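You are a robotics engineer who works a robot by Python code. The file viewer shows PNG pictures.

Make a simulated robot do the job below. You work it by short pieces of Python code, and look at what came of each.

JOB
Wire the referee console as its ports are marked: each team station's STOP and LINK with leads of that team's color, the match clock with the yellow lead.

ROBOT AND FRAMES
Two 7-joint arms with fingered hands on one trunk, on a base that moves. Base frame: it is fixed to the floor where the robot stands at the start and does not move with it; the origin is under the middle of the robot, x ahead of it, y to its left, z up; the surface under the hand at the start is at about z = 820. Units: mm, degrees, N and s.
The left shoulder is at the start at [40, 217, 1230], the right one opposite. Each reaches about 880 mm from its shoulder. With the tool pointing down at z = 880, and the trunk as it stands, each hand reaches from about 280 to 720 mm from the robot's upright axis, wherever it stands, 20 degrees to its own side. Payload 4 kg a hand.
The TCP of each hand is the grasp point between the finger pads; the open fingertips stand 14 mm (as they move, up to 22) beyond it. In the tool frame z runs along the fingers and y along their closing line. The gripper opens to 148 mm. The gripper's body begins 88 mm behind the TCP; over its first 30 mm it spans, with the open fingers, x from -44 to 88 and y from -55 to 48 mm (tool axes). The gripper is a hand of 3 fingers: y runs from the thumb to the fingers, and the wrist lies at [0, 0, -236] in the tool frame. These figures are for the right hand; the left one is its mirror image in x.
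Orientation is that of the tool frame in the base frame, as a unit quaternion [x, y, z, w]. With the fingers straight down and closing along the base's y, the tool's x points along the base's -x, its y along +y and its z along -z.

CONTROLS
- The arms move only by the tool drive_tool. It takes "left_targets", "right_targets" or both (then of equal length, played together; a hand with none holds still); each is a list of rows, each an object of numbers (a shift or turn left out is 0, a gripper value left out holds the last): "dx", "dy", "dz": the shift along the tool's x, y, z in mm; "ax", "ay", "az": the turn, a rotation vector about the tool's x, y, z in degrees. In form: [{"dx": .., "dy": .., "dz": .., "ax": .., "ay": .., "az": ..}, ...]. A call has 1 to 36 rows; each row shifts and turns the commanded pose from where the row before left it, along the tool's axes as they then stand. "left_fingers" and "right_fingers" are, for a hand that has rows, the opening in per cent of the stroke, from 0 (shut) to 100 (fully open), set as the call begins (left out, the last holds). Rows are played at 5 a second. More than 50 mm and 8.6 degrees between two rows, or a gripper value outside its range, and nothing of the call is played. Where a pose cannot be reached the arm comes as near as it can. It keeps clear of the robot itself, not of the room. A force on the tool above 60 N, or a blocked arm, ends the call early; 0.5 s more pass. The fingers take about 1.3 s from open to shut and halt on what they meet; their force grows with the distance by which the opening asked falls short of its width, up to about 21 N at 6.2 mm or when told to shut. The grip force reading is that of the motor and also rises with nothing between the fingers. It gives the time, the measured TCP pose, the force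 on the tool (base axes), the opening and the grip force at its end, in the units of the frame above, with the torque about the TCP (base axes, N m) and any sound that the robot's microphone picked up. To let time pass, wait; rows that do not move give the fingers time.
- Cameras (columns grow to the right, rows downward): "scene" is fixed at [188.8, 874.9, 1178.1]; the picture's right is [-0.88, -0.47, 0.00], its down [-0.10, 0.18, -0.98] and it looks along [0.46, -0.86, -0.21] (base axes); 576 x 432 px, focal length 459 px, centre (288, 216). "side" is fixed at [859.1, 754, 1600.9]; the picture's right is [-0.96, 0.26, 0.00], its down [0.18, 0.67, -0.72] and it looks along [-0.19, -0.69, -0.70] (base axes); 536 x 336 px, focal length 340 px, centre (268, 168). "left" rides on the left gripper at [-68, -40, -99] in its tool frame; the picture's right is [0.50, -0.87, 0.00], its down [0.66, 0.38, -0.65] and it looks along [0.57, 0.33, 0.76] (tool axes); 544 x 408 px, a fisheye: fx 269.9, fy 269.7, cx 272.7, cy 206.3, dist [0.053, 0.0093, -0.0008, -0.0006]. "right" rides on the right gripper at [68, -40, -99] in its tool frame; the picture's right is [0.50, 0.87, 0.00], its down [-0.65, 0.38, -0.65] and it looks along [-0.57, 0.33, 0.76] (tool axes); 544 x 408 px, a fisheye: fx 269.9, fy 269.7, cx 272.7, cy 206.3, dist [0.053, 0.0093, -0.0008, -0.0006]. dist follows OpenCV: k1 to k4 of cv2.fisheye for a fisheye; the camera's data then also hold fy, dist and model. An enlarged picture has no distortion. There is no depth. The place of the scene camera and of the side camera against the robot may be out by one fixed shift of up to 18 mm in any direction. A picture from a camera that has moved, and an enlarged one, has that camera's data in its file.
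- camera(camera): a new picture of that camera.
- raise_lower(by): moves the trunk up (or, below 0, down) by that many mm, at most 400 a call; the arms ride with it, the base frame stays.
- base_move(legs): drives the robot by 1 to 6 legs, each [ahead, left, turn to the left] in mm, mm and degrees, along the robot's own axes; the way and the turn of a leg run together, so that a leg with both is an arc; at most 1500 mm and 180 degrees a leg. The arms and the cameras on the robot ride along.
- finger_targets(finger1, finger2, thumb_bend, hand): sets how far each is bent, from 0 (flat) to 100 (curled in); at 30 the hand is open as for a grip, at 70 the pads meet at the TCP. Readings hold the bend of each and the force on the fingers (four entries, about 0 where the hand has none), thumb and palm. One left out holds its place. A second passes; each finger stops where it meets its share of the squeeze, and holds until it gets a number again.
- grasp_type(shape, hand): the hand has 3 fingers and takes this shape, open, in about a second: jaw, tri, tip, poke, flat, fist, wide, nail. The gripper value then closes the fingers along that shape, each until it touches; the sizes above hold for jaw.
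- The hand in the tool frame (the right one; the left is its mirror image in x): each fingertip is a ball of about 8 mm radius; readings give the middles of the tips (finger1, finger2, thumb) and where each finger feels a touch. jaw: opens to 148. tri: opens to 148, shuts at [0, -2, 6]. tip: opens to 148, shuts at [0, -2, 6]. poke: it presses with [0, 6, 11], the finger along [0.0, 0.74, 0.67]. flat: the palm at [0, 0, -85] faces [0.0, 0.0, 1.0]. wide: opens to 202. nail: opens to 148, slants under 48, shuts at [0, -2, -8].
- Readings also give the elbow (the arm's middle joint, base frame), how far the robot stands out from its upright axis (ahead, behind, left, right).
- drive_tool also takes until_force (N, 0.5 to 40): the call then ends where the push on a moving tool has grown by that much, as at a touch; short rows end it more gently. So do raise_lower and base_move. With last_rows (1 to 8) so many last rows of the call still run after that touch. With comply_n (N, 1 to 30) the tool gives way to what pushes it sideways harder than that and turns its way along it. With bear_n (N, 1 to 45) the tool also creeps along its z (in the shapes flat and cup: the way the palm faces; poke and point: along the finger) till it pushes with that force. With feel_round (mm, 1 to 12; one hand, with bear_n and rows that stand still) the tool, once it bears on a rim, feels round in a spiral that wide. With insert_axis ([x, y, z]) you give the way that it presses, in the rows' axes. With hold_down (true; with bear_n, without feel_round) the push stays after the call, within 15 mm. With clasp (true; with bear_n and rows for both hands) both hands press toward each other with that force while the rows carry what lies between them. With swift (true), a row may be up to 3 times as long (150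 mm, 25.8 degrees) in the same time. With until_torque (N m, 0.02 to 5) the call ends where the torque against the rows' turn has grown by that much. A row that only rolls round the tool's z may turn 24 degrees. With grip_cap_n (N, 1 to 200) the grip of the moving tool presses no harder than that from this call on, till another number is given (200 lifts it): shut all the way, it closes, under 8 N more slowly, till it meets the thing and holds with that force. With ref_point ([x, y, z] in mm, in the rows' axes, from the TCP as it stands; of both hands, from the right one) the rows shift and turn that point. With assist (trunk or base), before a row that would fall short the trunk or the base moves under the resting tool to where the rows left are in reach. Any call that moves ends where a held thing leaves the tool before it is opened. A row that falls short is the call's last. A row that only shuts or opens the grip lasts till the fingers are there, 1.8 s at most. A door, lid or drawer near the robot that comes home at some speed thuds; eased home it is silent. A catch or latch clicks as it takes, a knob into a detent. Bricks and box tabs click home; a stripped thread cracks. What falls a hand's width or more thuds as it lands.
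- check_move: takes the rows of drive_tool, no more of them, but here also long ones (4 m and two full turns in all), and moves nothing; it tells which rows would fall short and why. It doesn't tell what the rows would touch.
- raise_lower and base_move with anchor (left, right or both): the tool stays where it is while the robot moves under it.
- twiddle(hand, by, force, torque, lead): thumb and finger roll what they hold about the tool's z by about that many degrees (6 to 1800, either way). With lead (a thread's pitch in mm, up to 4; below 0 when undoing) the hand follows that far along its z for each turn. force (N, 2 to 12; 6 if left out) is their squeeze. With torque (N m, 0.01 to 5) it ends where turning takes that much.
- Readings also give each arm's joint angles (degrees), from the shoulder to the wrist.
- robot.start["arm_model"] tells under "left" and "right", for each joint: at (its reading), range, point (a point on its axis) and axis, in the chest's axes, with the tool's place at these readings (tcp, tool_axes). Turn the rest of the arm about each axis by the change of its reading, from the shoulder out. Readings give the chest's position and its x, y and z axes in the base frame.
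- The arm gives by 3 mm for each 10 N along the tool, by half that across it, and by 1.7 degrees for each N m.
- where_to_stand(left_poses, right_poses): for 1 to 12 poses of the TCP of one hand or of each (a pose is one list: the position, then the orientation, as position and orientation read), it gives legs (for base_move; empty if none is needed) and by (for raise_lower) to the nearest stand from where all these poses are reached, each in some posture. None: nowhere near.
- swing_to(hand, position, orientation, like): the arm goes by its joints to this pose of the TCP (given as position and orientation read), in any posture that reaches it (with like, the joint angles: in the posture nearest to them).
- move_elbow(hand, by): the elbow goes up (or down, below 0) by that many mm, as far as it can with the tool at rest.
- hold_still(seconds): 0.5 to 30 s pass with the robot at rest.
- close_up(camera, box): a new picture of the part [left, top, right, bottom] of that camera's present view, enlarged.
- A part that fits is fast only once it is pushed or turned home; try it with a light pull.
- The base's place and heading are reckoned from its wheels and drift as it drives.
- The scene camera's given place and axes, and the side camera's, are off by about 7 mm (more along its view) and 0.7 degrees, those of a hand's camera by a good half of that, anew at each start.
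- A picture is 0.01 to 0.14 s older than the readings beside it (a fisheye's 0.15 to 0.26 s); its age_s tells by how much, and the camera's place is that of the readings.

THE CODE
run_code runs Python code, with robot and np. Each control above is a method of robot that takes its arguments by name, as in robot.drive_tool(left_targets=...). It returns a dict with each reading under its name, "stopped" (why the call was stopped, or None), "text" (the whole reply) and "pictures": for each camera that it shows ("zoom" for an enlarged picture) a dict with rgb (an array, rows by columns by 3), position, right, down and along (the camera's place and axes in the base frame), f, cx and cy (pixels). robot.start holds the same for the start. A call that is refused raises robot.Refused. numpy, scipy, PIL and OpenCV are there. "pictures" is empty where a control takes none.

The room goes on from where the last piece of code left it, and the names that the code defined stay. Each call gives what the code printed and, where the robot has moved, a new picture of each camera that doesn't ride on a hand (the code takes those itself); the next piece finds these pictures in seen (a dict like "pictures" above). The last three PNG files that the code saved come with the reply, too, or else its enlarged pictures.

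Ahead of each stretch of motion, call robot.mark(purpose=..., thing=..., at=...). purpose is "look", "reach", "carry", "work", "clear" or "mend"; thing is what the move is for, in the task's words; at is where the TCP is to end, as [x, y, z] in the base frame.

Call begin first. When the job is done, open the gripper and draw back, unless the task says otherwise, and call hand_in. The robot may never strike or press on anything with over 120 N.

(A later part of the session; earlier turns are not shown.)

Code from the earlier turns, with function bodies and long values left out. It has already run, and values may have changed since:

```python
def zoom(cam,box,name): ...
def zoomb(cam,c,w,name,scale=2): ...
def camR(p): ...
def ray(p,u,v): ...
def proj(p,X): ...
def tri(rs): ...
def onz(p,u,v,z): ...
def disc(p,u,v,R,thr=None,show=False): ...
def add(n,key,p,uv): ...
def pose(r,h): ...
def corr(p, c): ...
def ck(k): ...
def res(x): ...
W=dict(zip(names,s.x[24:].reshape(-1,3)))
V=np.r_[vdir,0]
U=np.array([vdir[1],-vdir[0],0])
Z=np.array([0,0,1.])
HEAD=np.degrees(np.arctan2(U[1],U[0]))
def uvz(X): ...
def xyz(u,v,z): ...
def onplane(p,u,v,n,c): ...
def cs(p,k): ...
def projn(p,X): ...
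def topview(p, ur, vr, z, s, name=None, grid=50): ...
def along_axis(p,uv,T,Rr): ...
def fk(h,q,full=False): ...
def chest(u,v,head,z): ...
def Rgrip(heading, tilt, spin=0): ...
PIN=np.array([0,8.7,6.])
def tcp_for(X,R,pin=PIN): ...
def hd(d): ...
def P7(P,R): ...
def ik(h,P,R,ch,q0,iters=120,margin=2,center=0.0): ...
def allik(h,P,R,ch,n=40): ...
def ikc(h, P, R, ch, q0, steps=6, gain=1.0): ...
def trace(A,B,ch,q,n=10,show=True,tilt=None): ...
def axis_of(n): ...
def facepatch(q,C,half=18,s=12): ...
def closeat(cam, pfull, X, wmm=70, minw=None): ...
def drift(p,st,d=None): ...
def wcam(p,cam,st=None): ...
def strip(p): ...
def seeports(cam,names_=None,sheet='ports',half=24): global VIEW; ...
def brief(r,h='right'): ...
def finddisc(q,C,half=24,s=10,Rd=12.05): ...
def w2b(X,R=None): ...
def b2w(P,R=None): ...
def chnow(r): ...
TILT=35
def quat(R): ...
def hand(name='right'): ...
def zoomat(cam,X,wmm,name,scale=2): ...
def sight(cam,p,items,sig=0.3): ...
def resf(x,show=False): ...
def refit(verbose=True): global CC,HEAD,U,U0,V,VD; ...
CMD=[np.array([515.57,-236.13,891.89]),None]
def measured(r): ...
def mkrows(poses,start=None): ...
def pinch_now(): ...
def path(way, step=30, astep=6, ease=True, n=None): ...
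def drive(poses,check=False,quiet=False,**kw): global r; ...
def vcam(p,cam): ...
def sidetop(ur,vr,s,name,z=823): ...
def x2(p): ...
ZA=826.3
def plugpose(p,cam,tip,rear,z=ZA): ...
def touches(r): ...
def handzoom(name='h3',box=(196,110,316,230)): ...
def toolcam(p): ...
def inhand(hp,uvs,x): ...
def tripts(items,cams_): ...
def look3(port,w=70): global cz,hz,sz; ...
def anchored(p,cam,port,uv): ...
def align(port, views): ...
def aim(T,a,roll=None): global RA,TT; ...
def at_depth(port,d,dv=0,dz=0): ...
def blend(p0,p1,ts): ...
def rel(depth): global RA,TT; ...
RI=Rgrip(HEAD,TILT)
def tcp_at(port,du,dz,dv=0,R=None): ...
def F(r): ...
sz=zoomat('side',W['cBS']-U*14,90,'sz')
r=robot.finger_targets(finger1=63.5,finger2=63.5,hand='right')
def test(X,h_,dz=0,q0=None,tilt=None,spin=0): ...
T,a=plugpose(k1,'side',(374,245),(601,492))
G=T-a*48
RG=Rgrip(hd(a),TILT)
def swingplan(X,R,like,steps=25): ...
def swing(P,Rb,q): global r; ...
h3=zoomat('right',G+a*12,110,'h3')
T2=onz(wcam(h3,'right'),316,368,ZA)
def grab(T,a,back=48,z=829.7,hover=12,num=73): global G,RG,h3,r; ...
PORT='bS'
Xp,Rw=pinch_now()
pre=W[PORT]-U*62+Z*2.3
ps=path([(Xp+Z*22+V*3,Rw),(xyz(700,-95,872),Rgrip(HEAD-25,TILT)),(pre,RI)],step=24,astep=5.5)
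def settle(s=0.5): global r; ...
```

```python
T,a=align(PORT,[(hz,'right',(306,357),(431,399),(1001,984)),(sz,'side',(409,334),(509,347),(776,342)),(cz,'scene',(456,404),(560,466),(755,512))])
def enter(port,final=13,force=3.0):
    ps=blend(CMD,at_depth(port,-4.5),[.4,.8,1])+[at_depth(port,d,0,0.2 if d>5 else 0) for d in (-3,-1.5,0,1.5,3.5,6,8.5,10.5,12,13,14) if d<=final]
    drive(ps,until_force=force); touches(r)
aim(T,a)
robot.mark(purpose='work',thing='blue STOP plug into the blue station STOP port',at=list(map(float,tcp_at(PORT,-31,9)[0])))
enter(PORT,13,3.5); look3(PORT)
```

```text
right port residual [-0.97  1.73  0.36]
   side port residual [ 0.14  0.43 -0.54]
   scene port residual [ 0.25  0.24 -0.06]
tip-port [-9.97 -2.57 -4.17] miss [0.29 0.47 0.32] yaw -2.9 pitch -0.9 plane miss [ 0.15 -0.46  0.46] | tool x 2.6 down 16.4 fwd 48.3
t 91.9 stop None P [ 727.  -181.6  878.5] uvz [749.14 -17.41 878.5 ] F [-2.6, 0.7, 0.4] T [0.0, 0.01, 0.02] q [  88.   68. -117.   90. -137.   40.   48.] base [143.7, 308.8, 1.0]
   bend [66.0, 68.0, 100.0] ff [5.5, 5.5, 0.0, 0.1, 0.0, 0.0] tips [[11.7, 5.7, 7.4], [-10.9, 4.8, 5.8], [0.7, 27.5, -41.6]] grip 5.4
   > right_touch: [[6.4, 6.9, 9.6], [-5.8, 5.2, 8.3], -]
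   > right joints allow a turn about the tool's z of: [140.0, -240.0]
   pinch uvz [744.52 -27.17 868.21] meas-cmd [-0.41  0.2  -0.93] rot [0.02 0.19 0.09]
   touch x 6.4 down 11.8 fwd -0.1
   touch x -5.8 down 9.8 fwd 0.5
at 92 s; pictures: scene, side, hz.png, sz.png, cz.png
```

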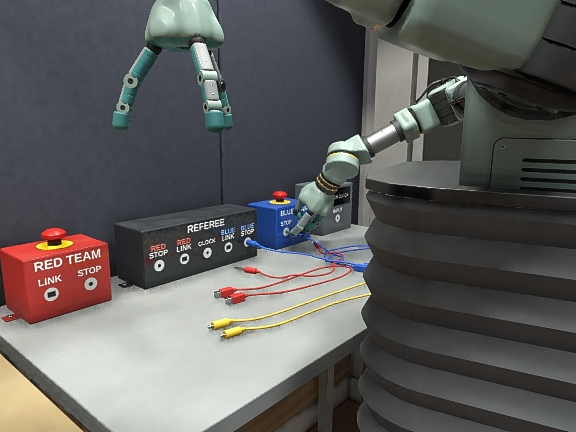

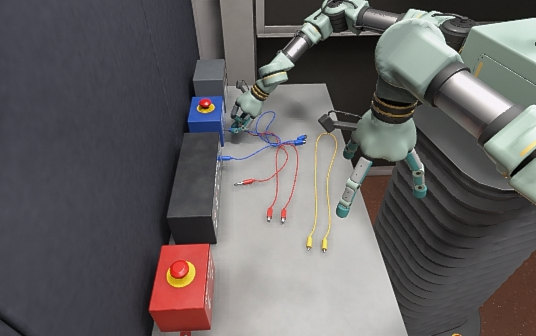

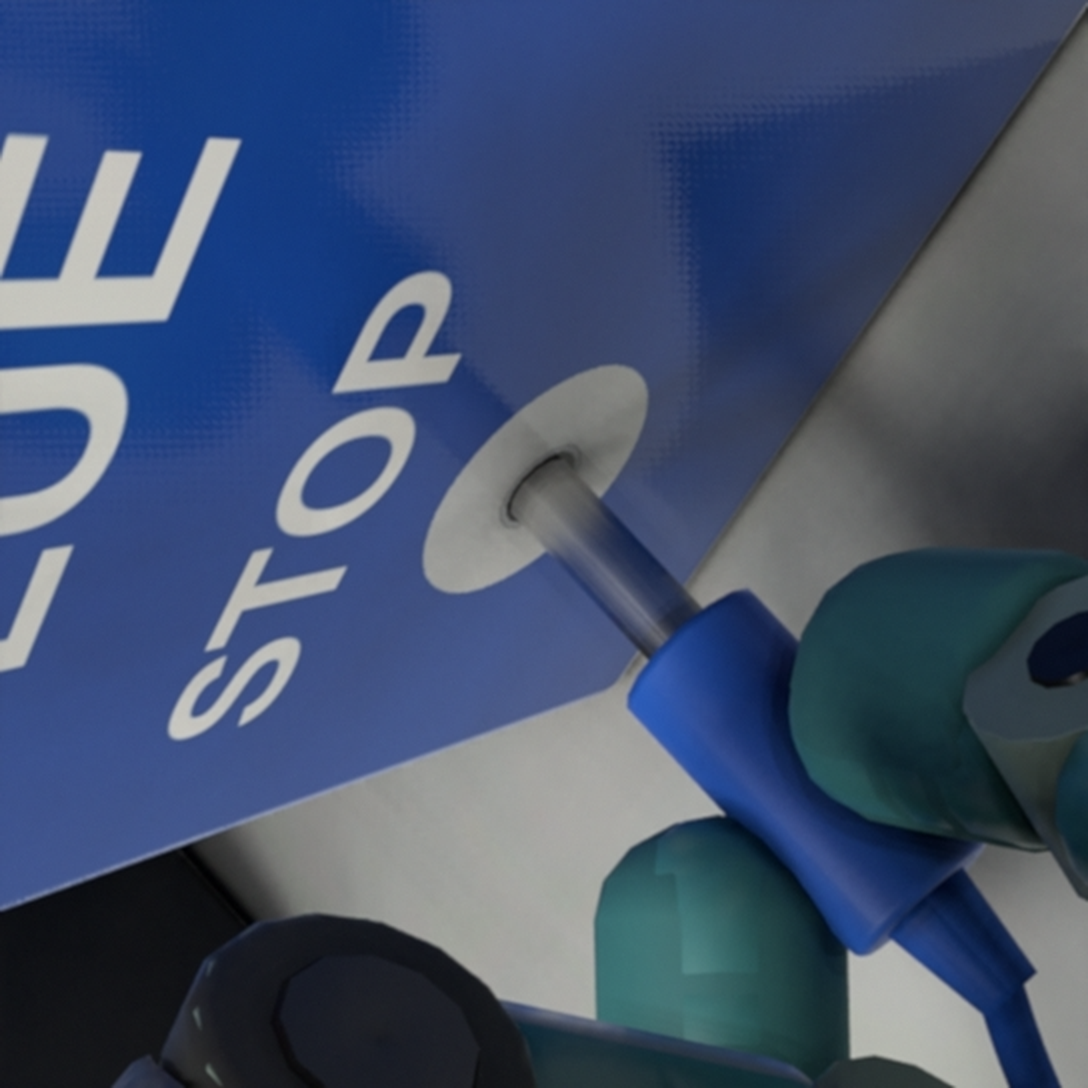

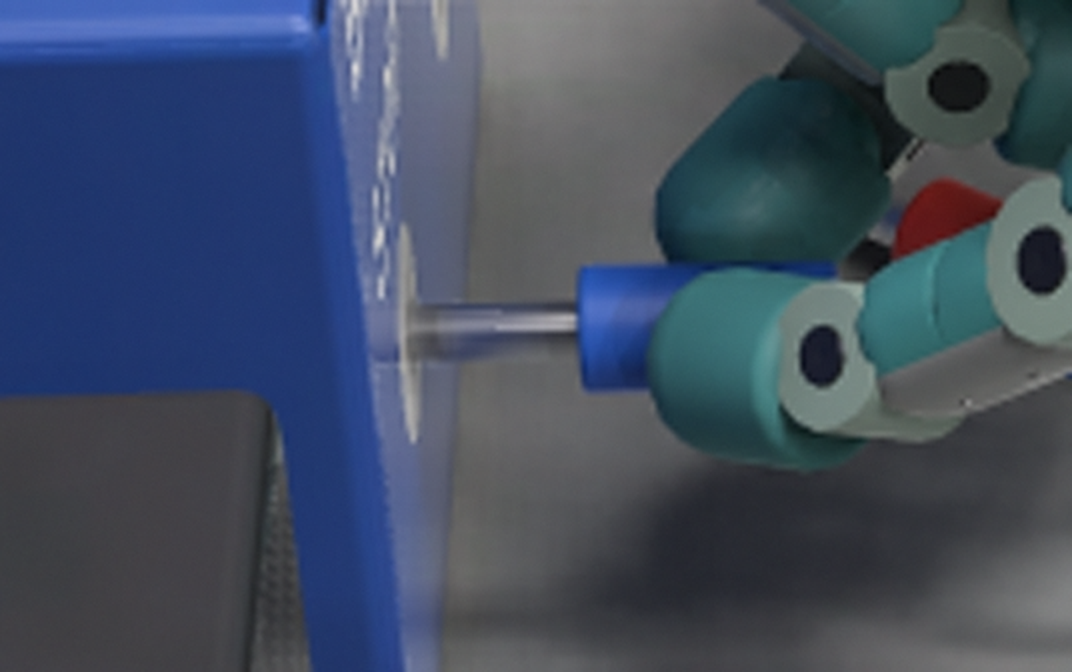

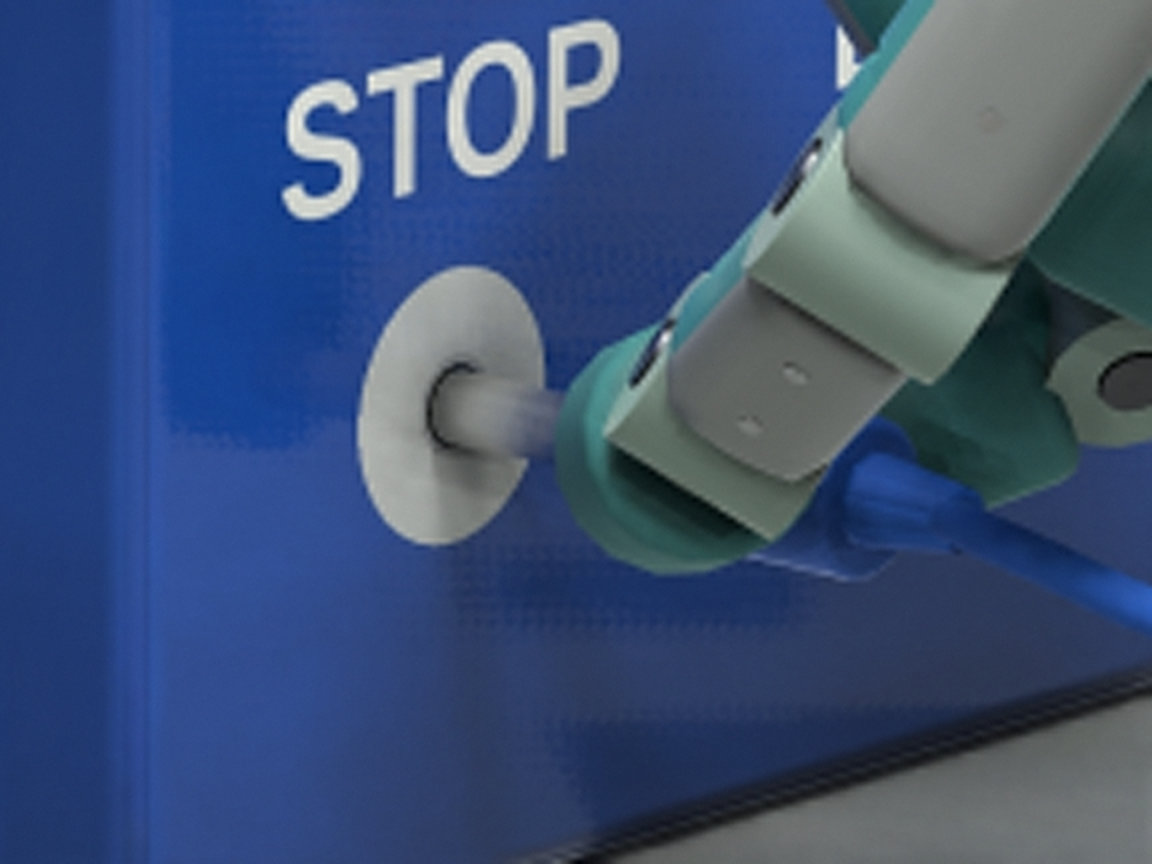

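```python
def behind(port,gap,body=28,dz=10.2,dv=0.2,open_=62.5):
    global r
    r=robot.finger_targets(finger1=open_,finger2=open_,hand='right')
    drive(blend(CMD,tcp_at(port,-(gap+body+7.0),dz,dv),[.25,.7,1,1]))
    Pm,Rm=measured(r); print('   tcp-port',uvz(b2w(Pm)-W[port]))
behind(PORT,19.0); look3(PORT)
```

```text
t 94.4 stop None P [ 709.  -176.3  873.8] uvz [730.41 -16.2  873.8 ] F [0.3, 0.2, 0.0] T [0.0, 0.01, -0.01] q [  87.   69. -116.   95. -143.   45.   54.] base [143.7, 308.8, 1.0]
   bend [62.0, 62.0, 100.0] ff [0.1, 0.0, 0.0, 0.0, 0.0, 0.1] tips [[20.8, 11.4, 6.7], [-19.7, 11.6, 6.0], [0.0, 28.6, -37.7]] grip 0.0
   > right joints allow a turn about the tool's z of: [130.0, -240.0]
   pinch uvz [726.27 -26.54 863.28] meas-cmd [-0.14  0.54 -0.27] rot [-0.02 -0.16  0.04]
   tcp-port [-54.25   0.7    9.93]
at 94 s; pictures: scene, side, hz.png, sz.png, cz.png
```

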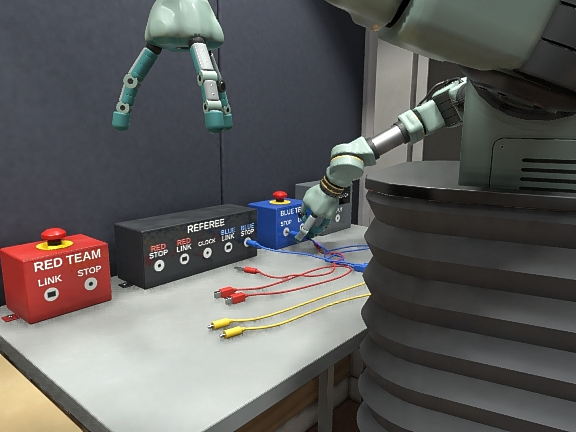

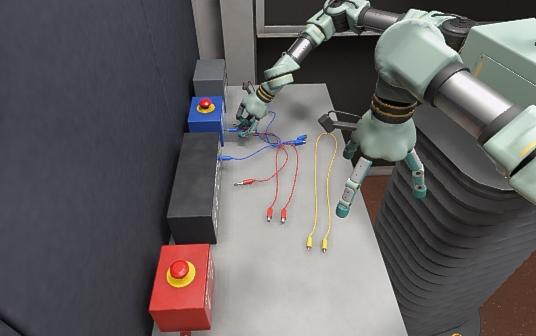

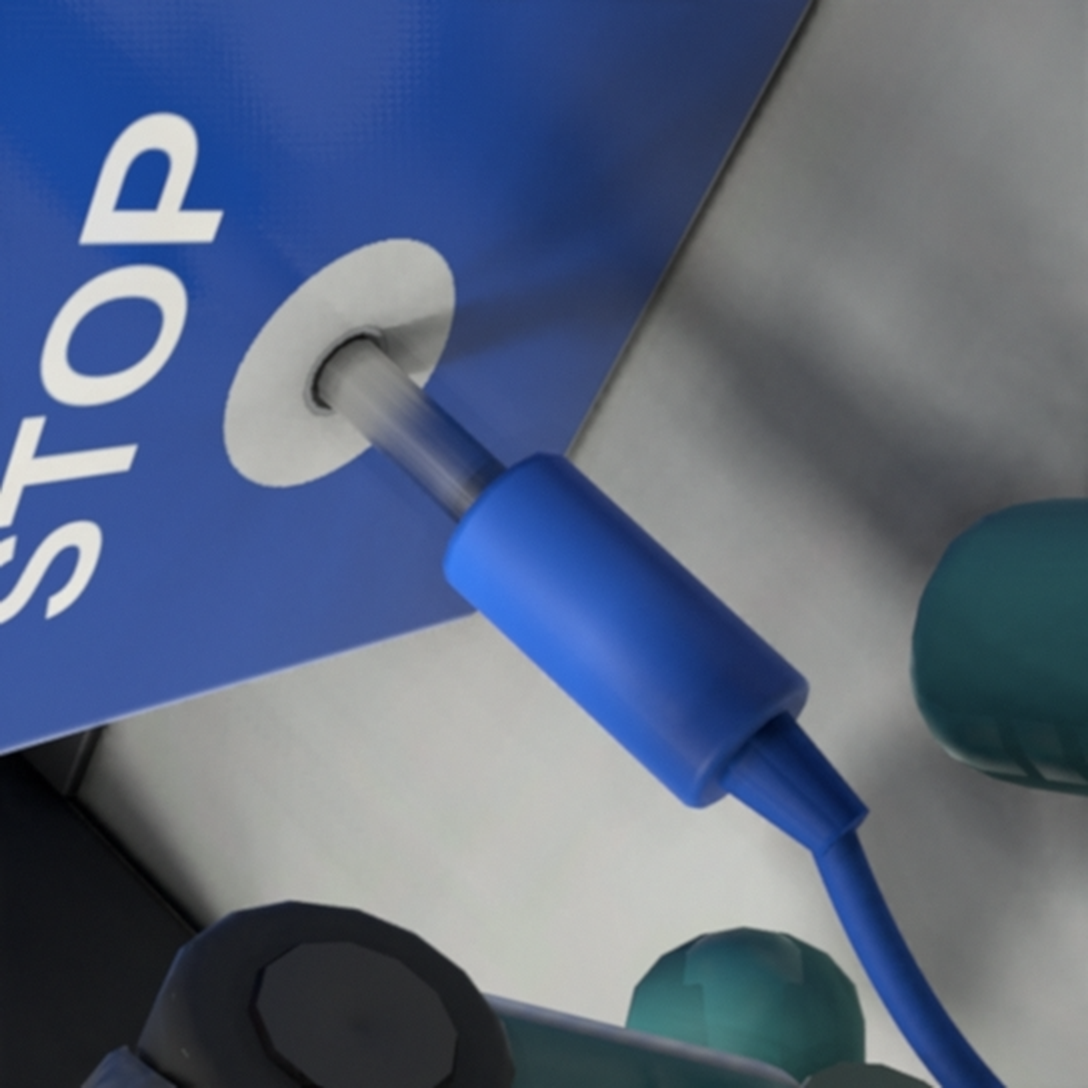

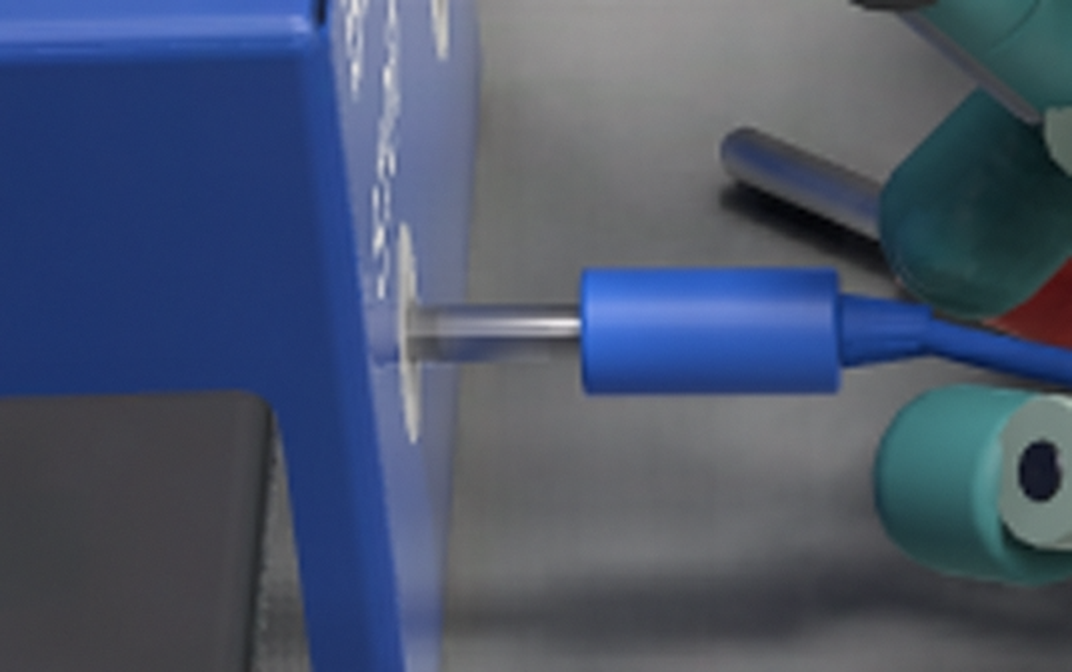

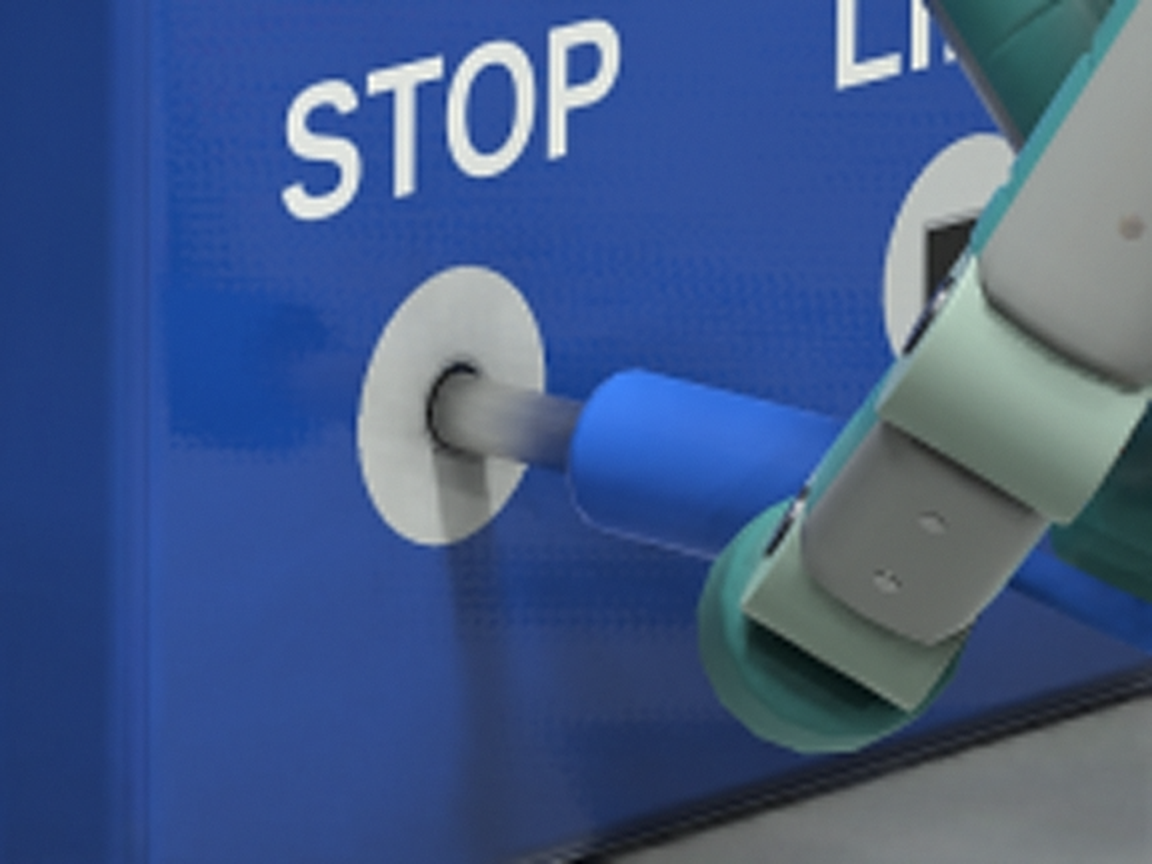

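```python
r=robot.finger_targets(finger1=70,finger2=70,hand='right'); brief(r); touches(r)
def push(port,du,dz=10.6,dv=0.2,step=2.6):
    tgt=tcp_at(port,du,dz,dv); L=np.linalg.norm(tgt[0]-CMD[0]); n=max(2,int(np.ceil(L/step)))
    drive(blend(CMD,tgt,list(np.arange(1,n+1)/n)+[1,1])); touches(r); F(r)
tp=r.get('right_touch')
if all(not isinstance(x,str) and x is not None for x in tp[:2]):
    push(PORT,-31.0)
look3(PORT)
```

```text
t 95.8 stop None P [ 708.4 -176.6  874. ] uvz [729.89 -16.62 874.  ] F [-2.5, 0.3, -0.5] T [0.01, 0.02, -0.03] q [  87.   69. -116.   95. -143.   45.   54.] base [143.7, 308.8, 1.0]
   bend [69.0, 69.0, 100.0] ff [6.4, 4.0, 0.1, 0.0, 0.0, 0.0] tips [[8.6, 3.2, 6.6], [-9.1, 4.2, 7.2], [0.0, 28.7, -40.3]] grip 5.4
   > right_touch: [[2.3, 2.7, 8.7], [-2.8, 2.4, 7.9], -]
   touch x 2.3 down 8.7 fwd 2.8
   touch x -2.8 down 7.8 fwd 2.6
t 98.3 stop None P [ 726.7 -181.6  870. ] uvz [748.84 -17.48 870.  ] F [-11.9, 2.9, -0.1] T [0.0, 0.05, 0.02] q [  86.   66. -117.   89. -138.   42.   51.] base [143.7, 308.8, 1.0]
   bend [70.0, 69.0, 100.0] ff [7.7, 8.8, 0.1, 0.0, 0.0, 0.1] tips [[8.8, 1.5, 4.8], [-9.9, 1.7, 5.7], [0.9, 27.5, -41.8]] grip 8.5
   > right_touch: [[5.0, -0.8, 7.3], [-6.4, -2.2, 7.0], -]
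   > right joints allow a turn about the tool's z of: [140.0, -240.0]
   pinch uvz [743.95 -28.93 861.46] meas-cmd [-5.7  -0.68 -2.54] rot [ 0.19  0.7  -0.06]
   touch x 5.0 down 5.5 fwd 4.8
   touch x -6.4 down 4.5 fwd 5.8
   force u,v,z [-12.32   0.15   0.13]
at 98 s; pictures: scene, side, hz.png, sz.png, cz.png
```

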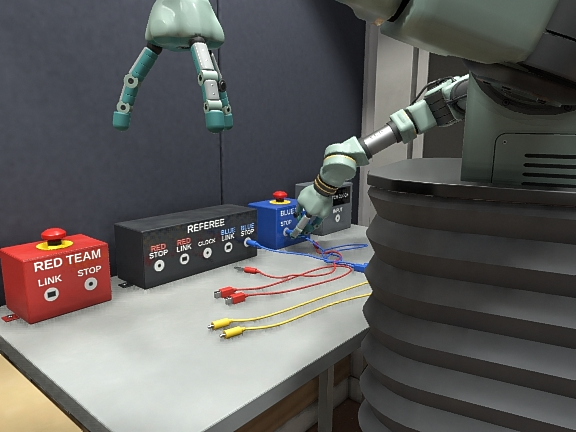

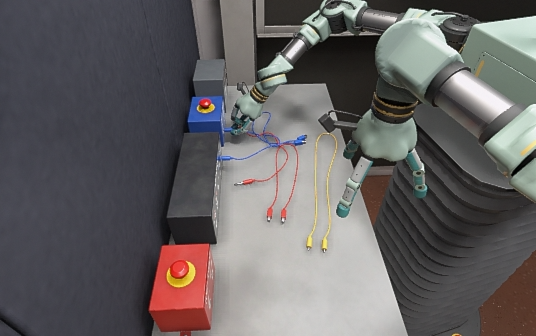

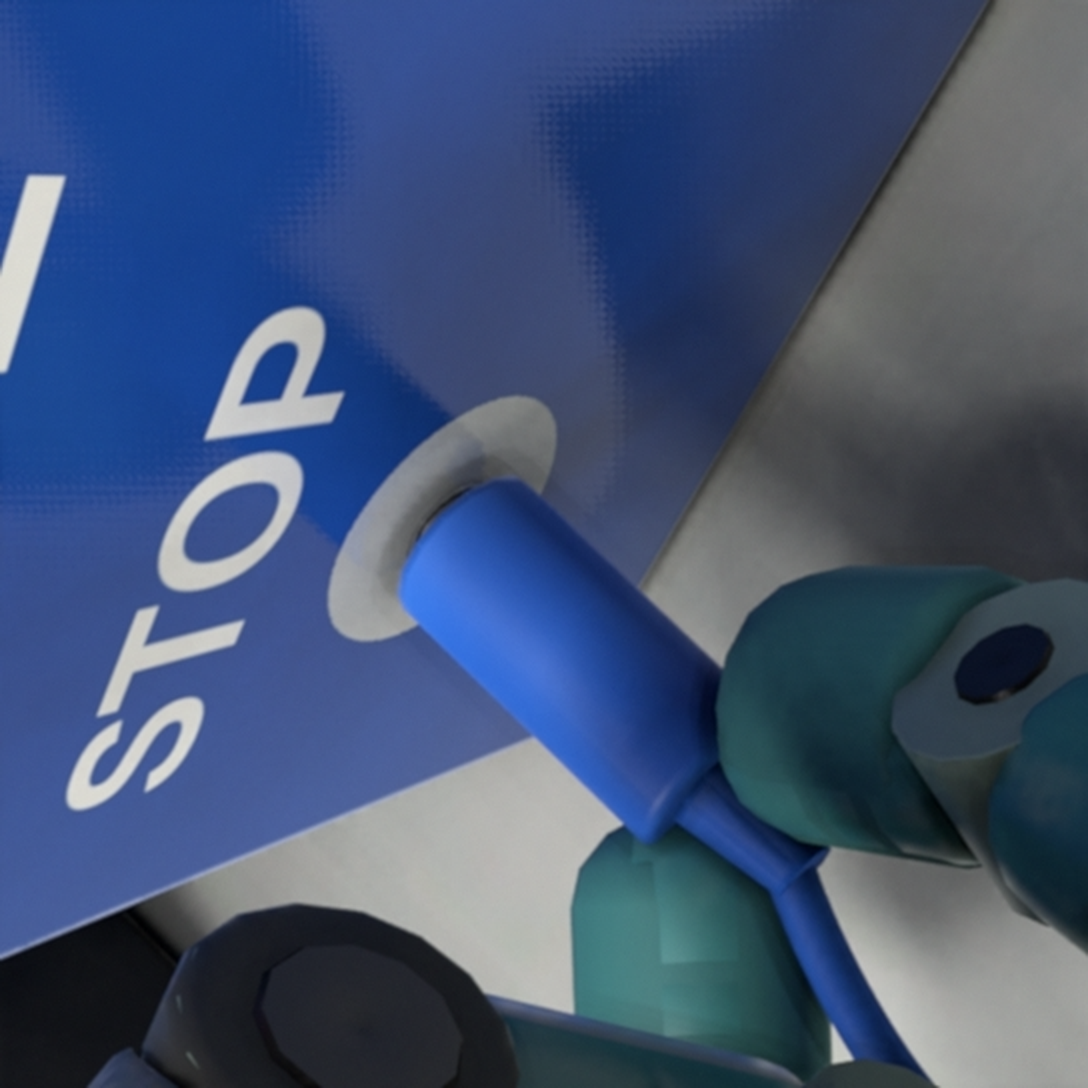

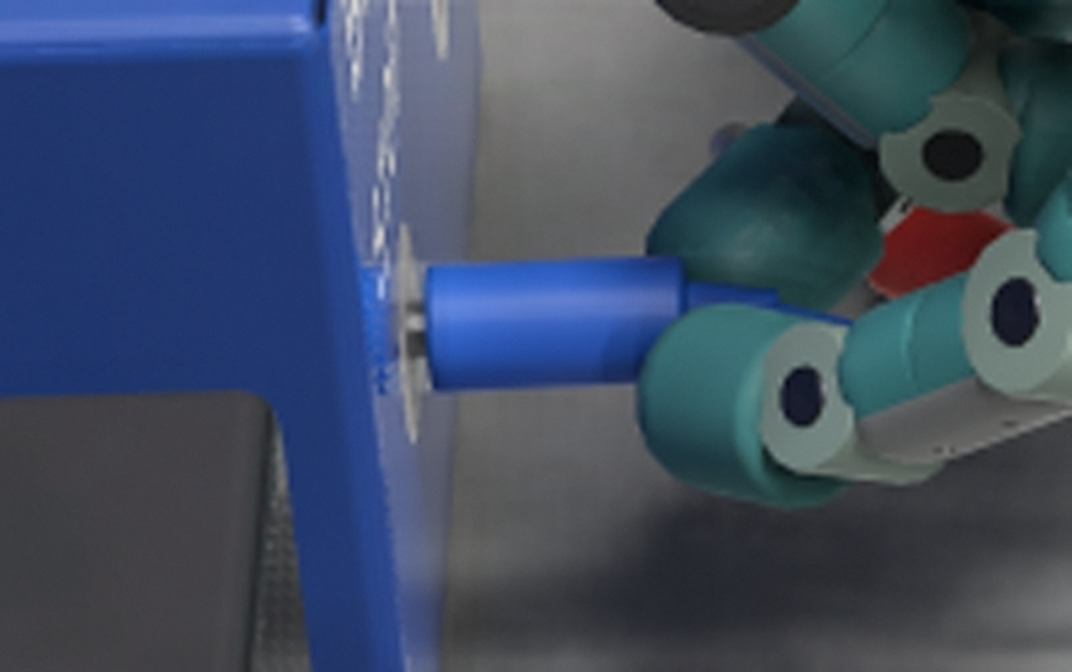

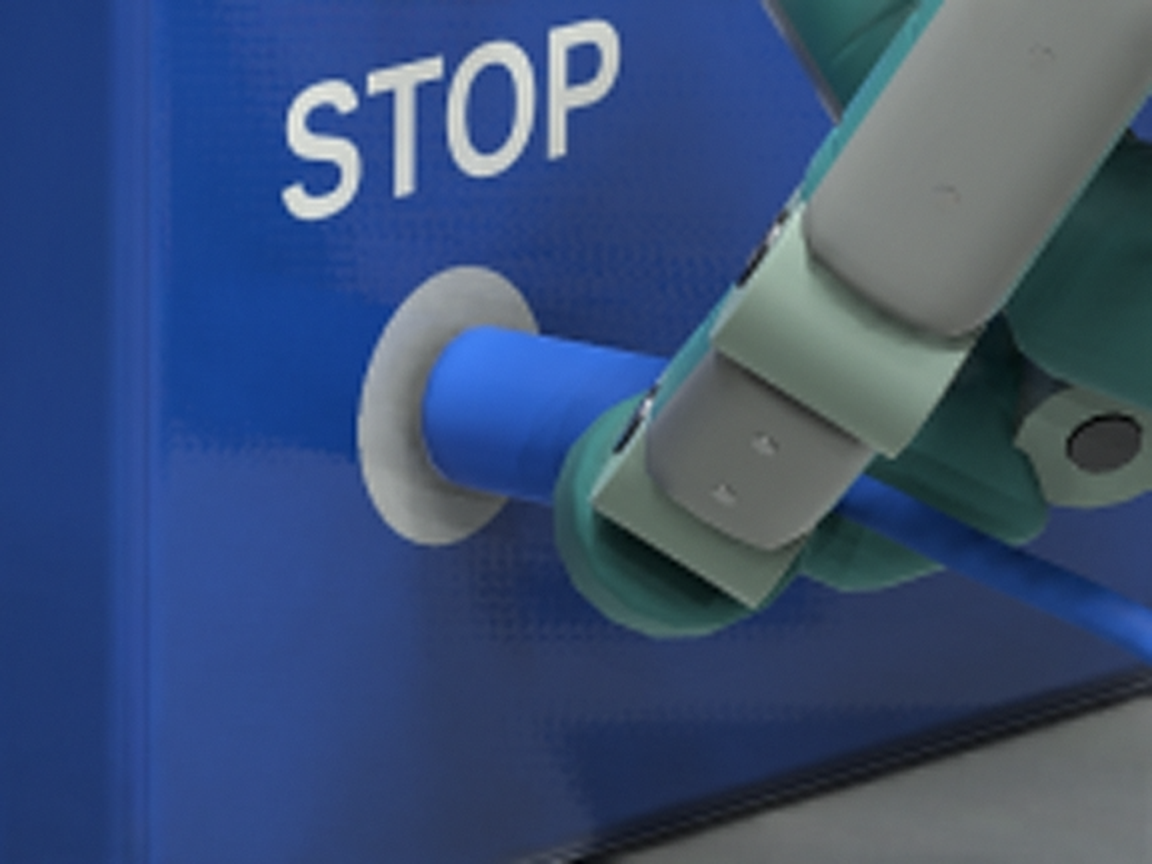

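```python
push(PORT,-28.3,dz=11.6,dv=0.4,step=1.0); look3(PORT)
```

```text
t 99.3 stop None P [ 728.3 -181.9  870.7] uvz [750.47 -17.42 870.7 ] F [-13.6, 2.5, -0.6] T [0.04, 0.08, 0.02] q [  86.   66. -117.   88. -137.   42.   51.] base [143.7, 308.8, 1.0]
   bend [70.0, 69.0, 100.0] ff [8.4, 9.2, 0.1, 0.0, 0.0, 0.0] tips [[8.9, 2.1, 5.4], [-9.9, 1.7, 5.7], [0.9, 27.5, -41.8]] grip 9.2
   > right_touch: [[5.5, -0.9, 7.2], [-5.8, -2.5, 8.4], -]
   > right joints allow a turn about the tool's z of: [140.0, -240.0]
   > heard: snap
   pinch uvz [744.95 -27.51 860.98] meas-cmd [-7.09  0.88 -4.03] rot [ 0.12  0.72 -0.15]
   touch x 5.5 down 5.4 fwd 4.9
   touch x -5.8 down 5.4 fwd 6.9
   force u,v,z [-13.12   0.19  -0.21]
at 99 s; pictures: scene, side, hz.png, sz.png, cz.png
```

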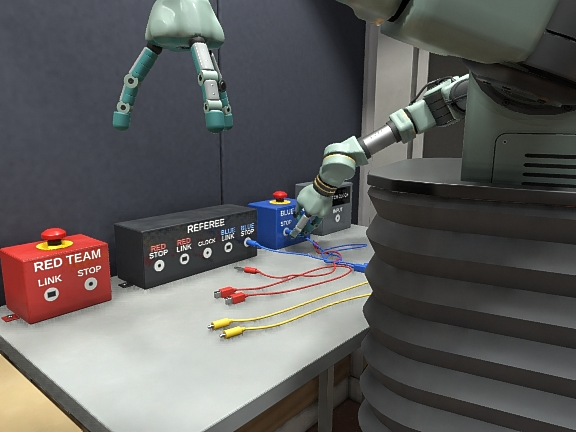

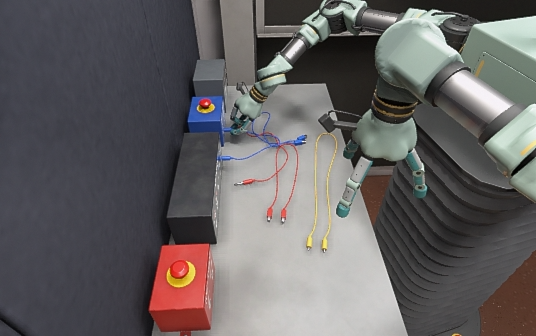

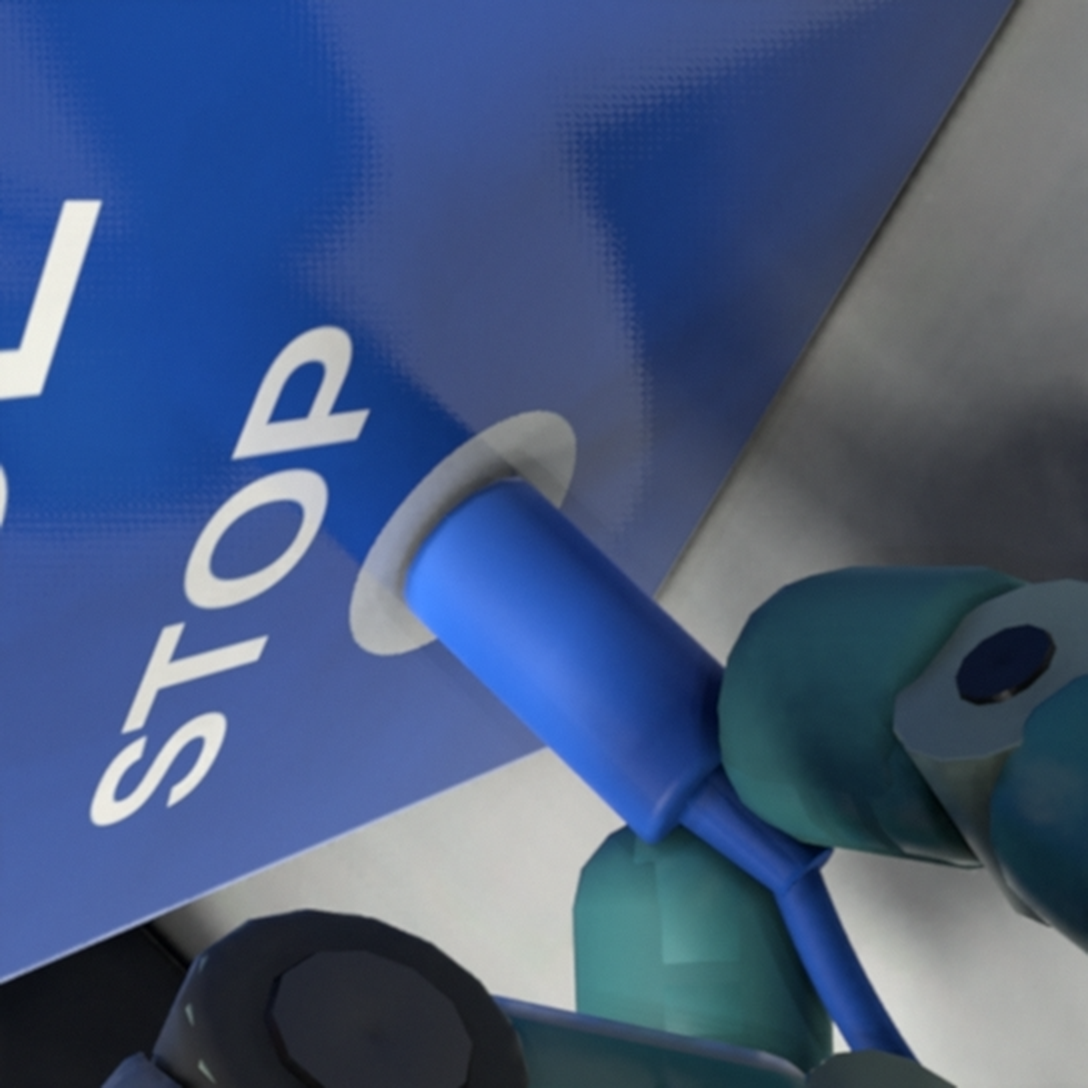

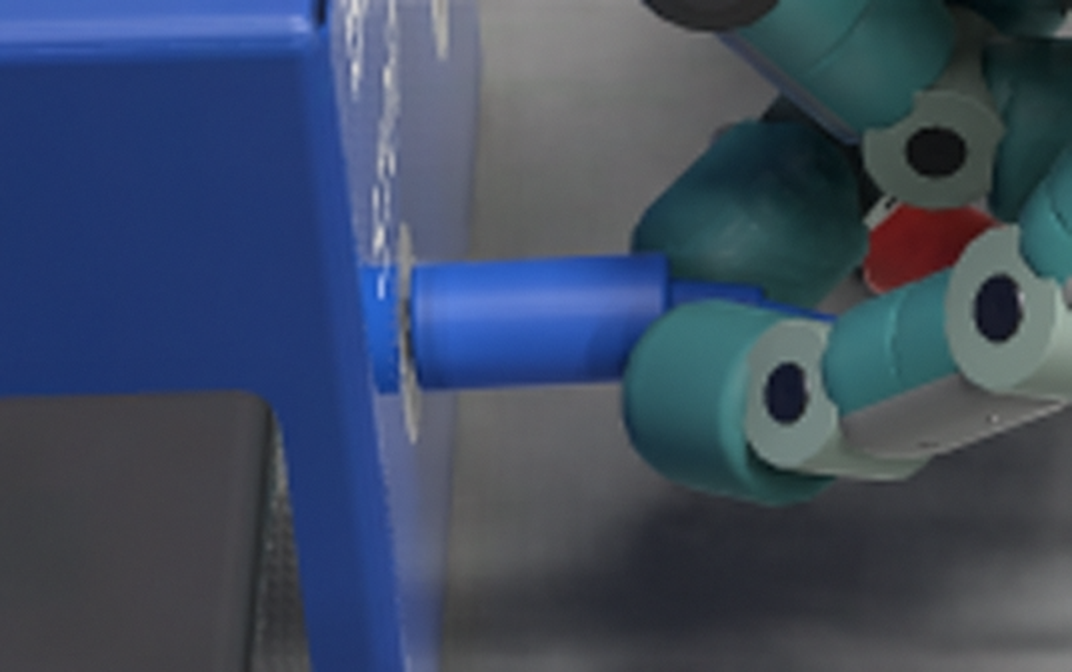

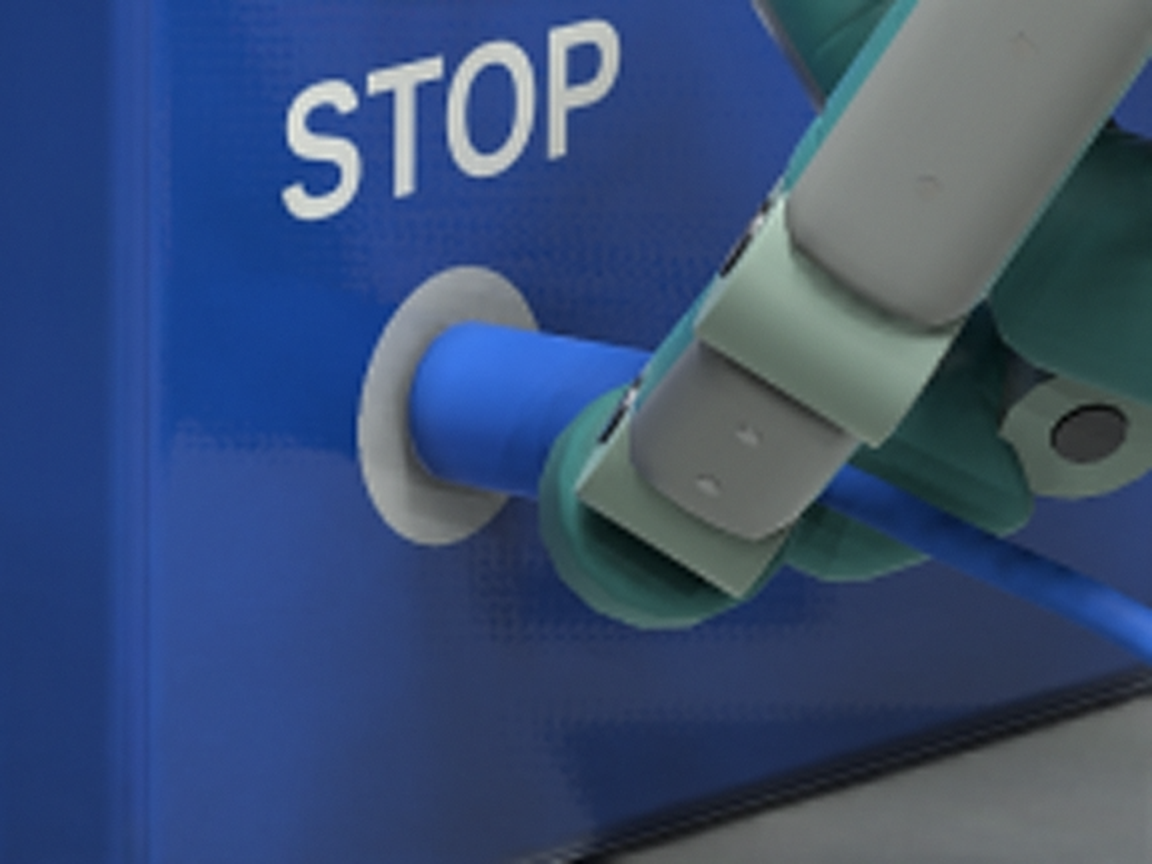

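```python
def tug(port,du=-42,dz=8.5):
    global r,sz
    drive(blend(CMD,tcp_at(port,du,dz,0.3),[.25,.5,.7,.85,1,1,1])); F(r)
    robot.mark(purpose='clear',thing='plug in its port',at=list(map(float,tcp_at(port,-75,60)[0])))
    r=robot.finger_targets(finger1=63,finger2=63,hand='right')
    sz=zoomat('side',W[port]-U*14,90,'sz',1)
tug(PORT)
m1=zoomat('side',xyz(590,-30,826),300,'m1'); m2=zoomat('scene',xyz(590,-10,826),260,'m2')
```

```text
t 101.0 stop None P [ 725.2 -178.5  873.7] uvz [746.7  -14.78 873.7 ] F [4.2, 0.0, 0.0] T [0.01, -0.06, -0.04] q [  86.   67. -116.   91. -141.   43.   53.] base [143.9, 308.8, 1.0]
   bend [67.0, 68.0, 100.0] ff [1.8, 1.9, 0.0, 0.1, 0.0, 0.0] tips [[6.2, 12.4, 6.9], [-8.0, 5.7, 7.0], [0.9, 27.5, -41.8]] grip 1.7
   > right_touch: [[3.6, 6.0, 8.2], [-1.6, 5.0, 7.5], -]
   > right joints allow a turn about the tool's z of: [170.0, -240.0]
   pinch uvz [741.79 -26.2  863.26] meas-cmd [3.32 0.02 1.43] rot [ 0.02 -0.29  0.11]
   force u,v,z [ 4.05 -0.26  0.76]
at 102 s; pictures: scene, side, sz.png, m1.png, m2.png
```

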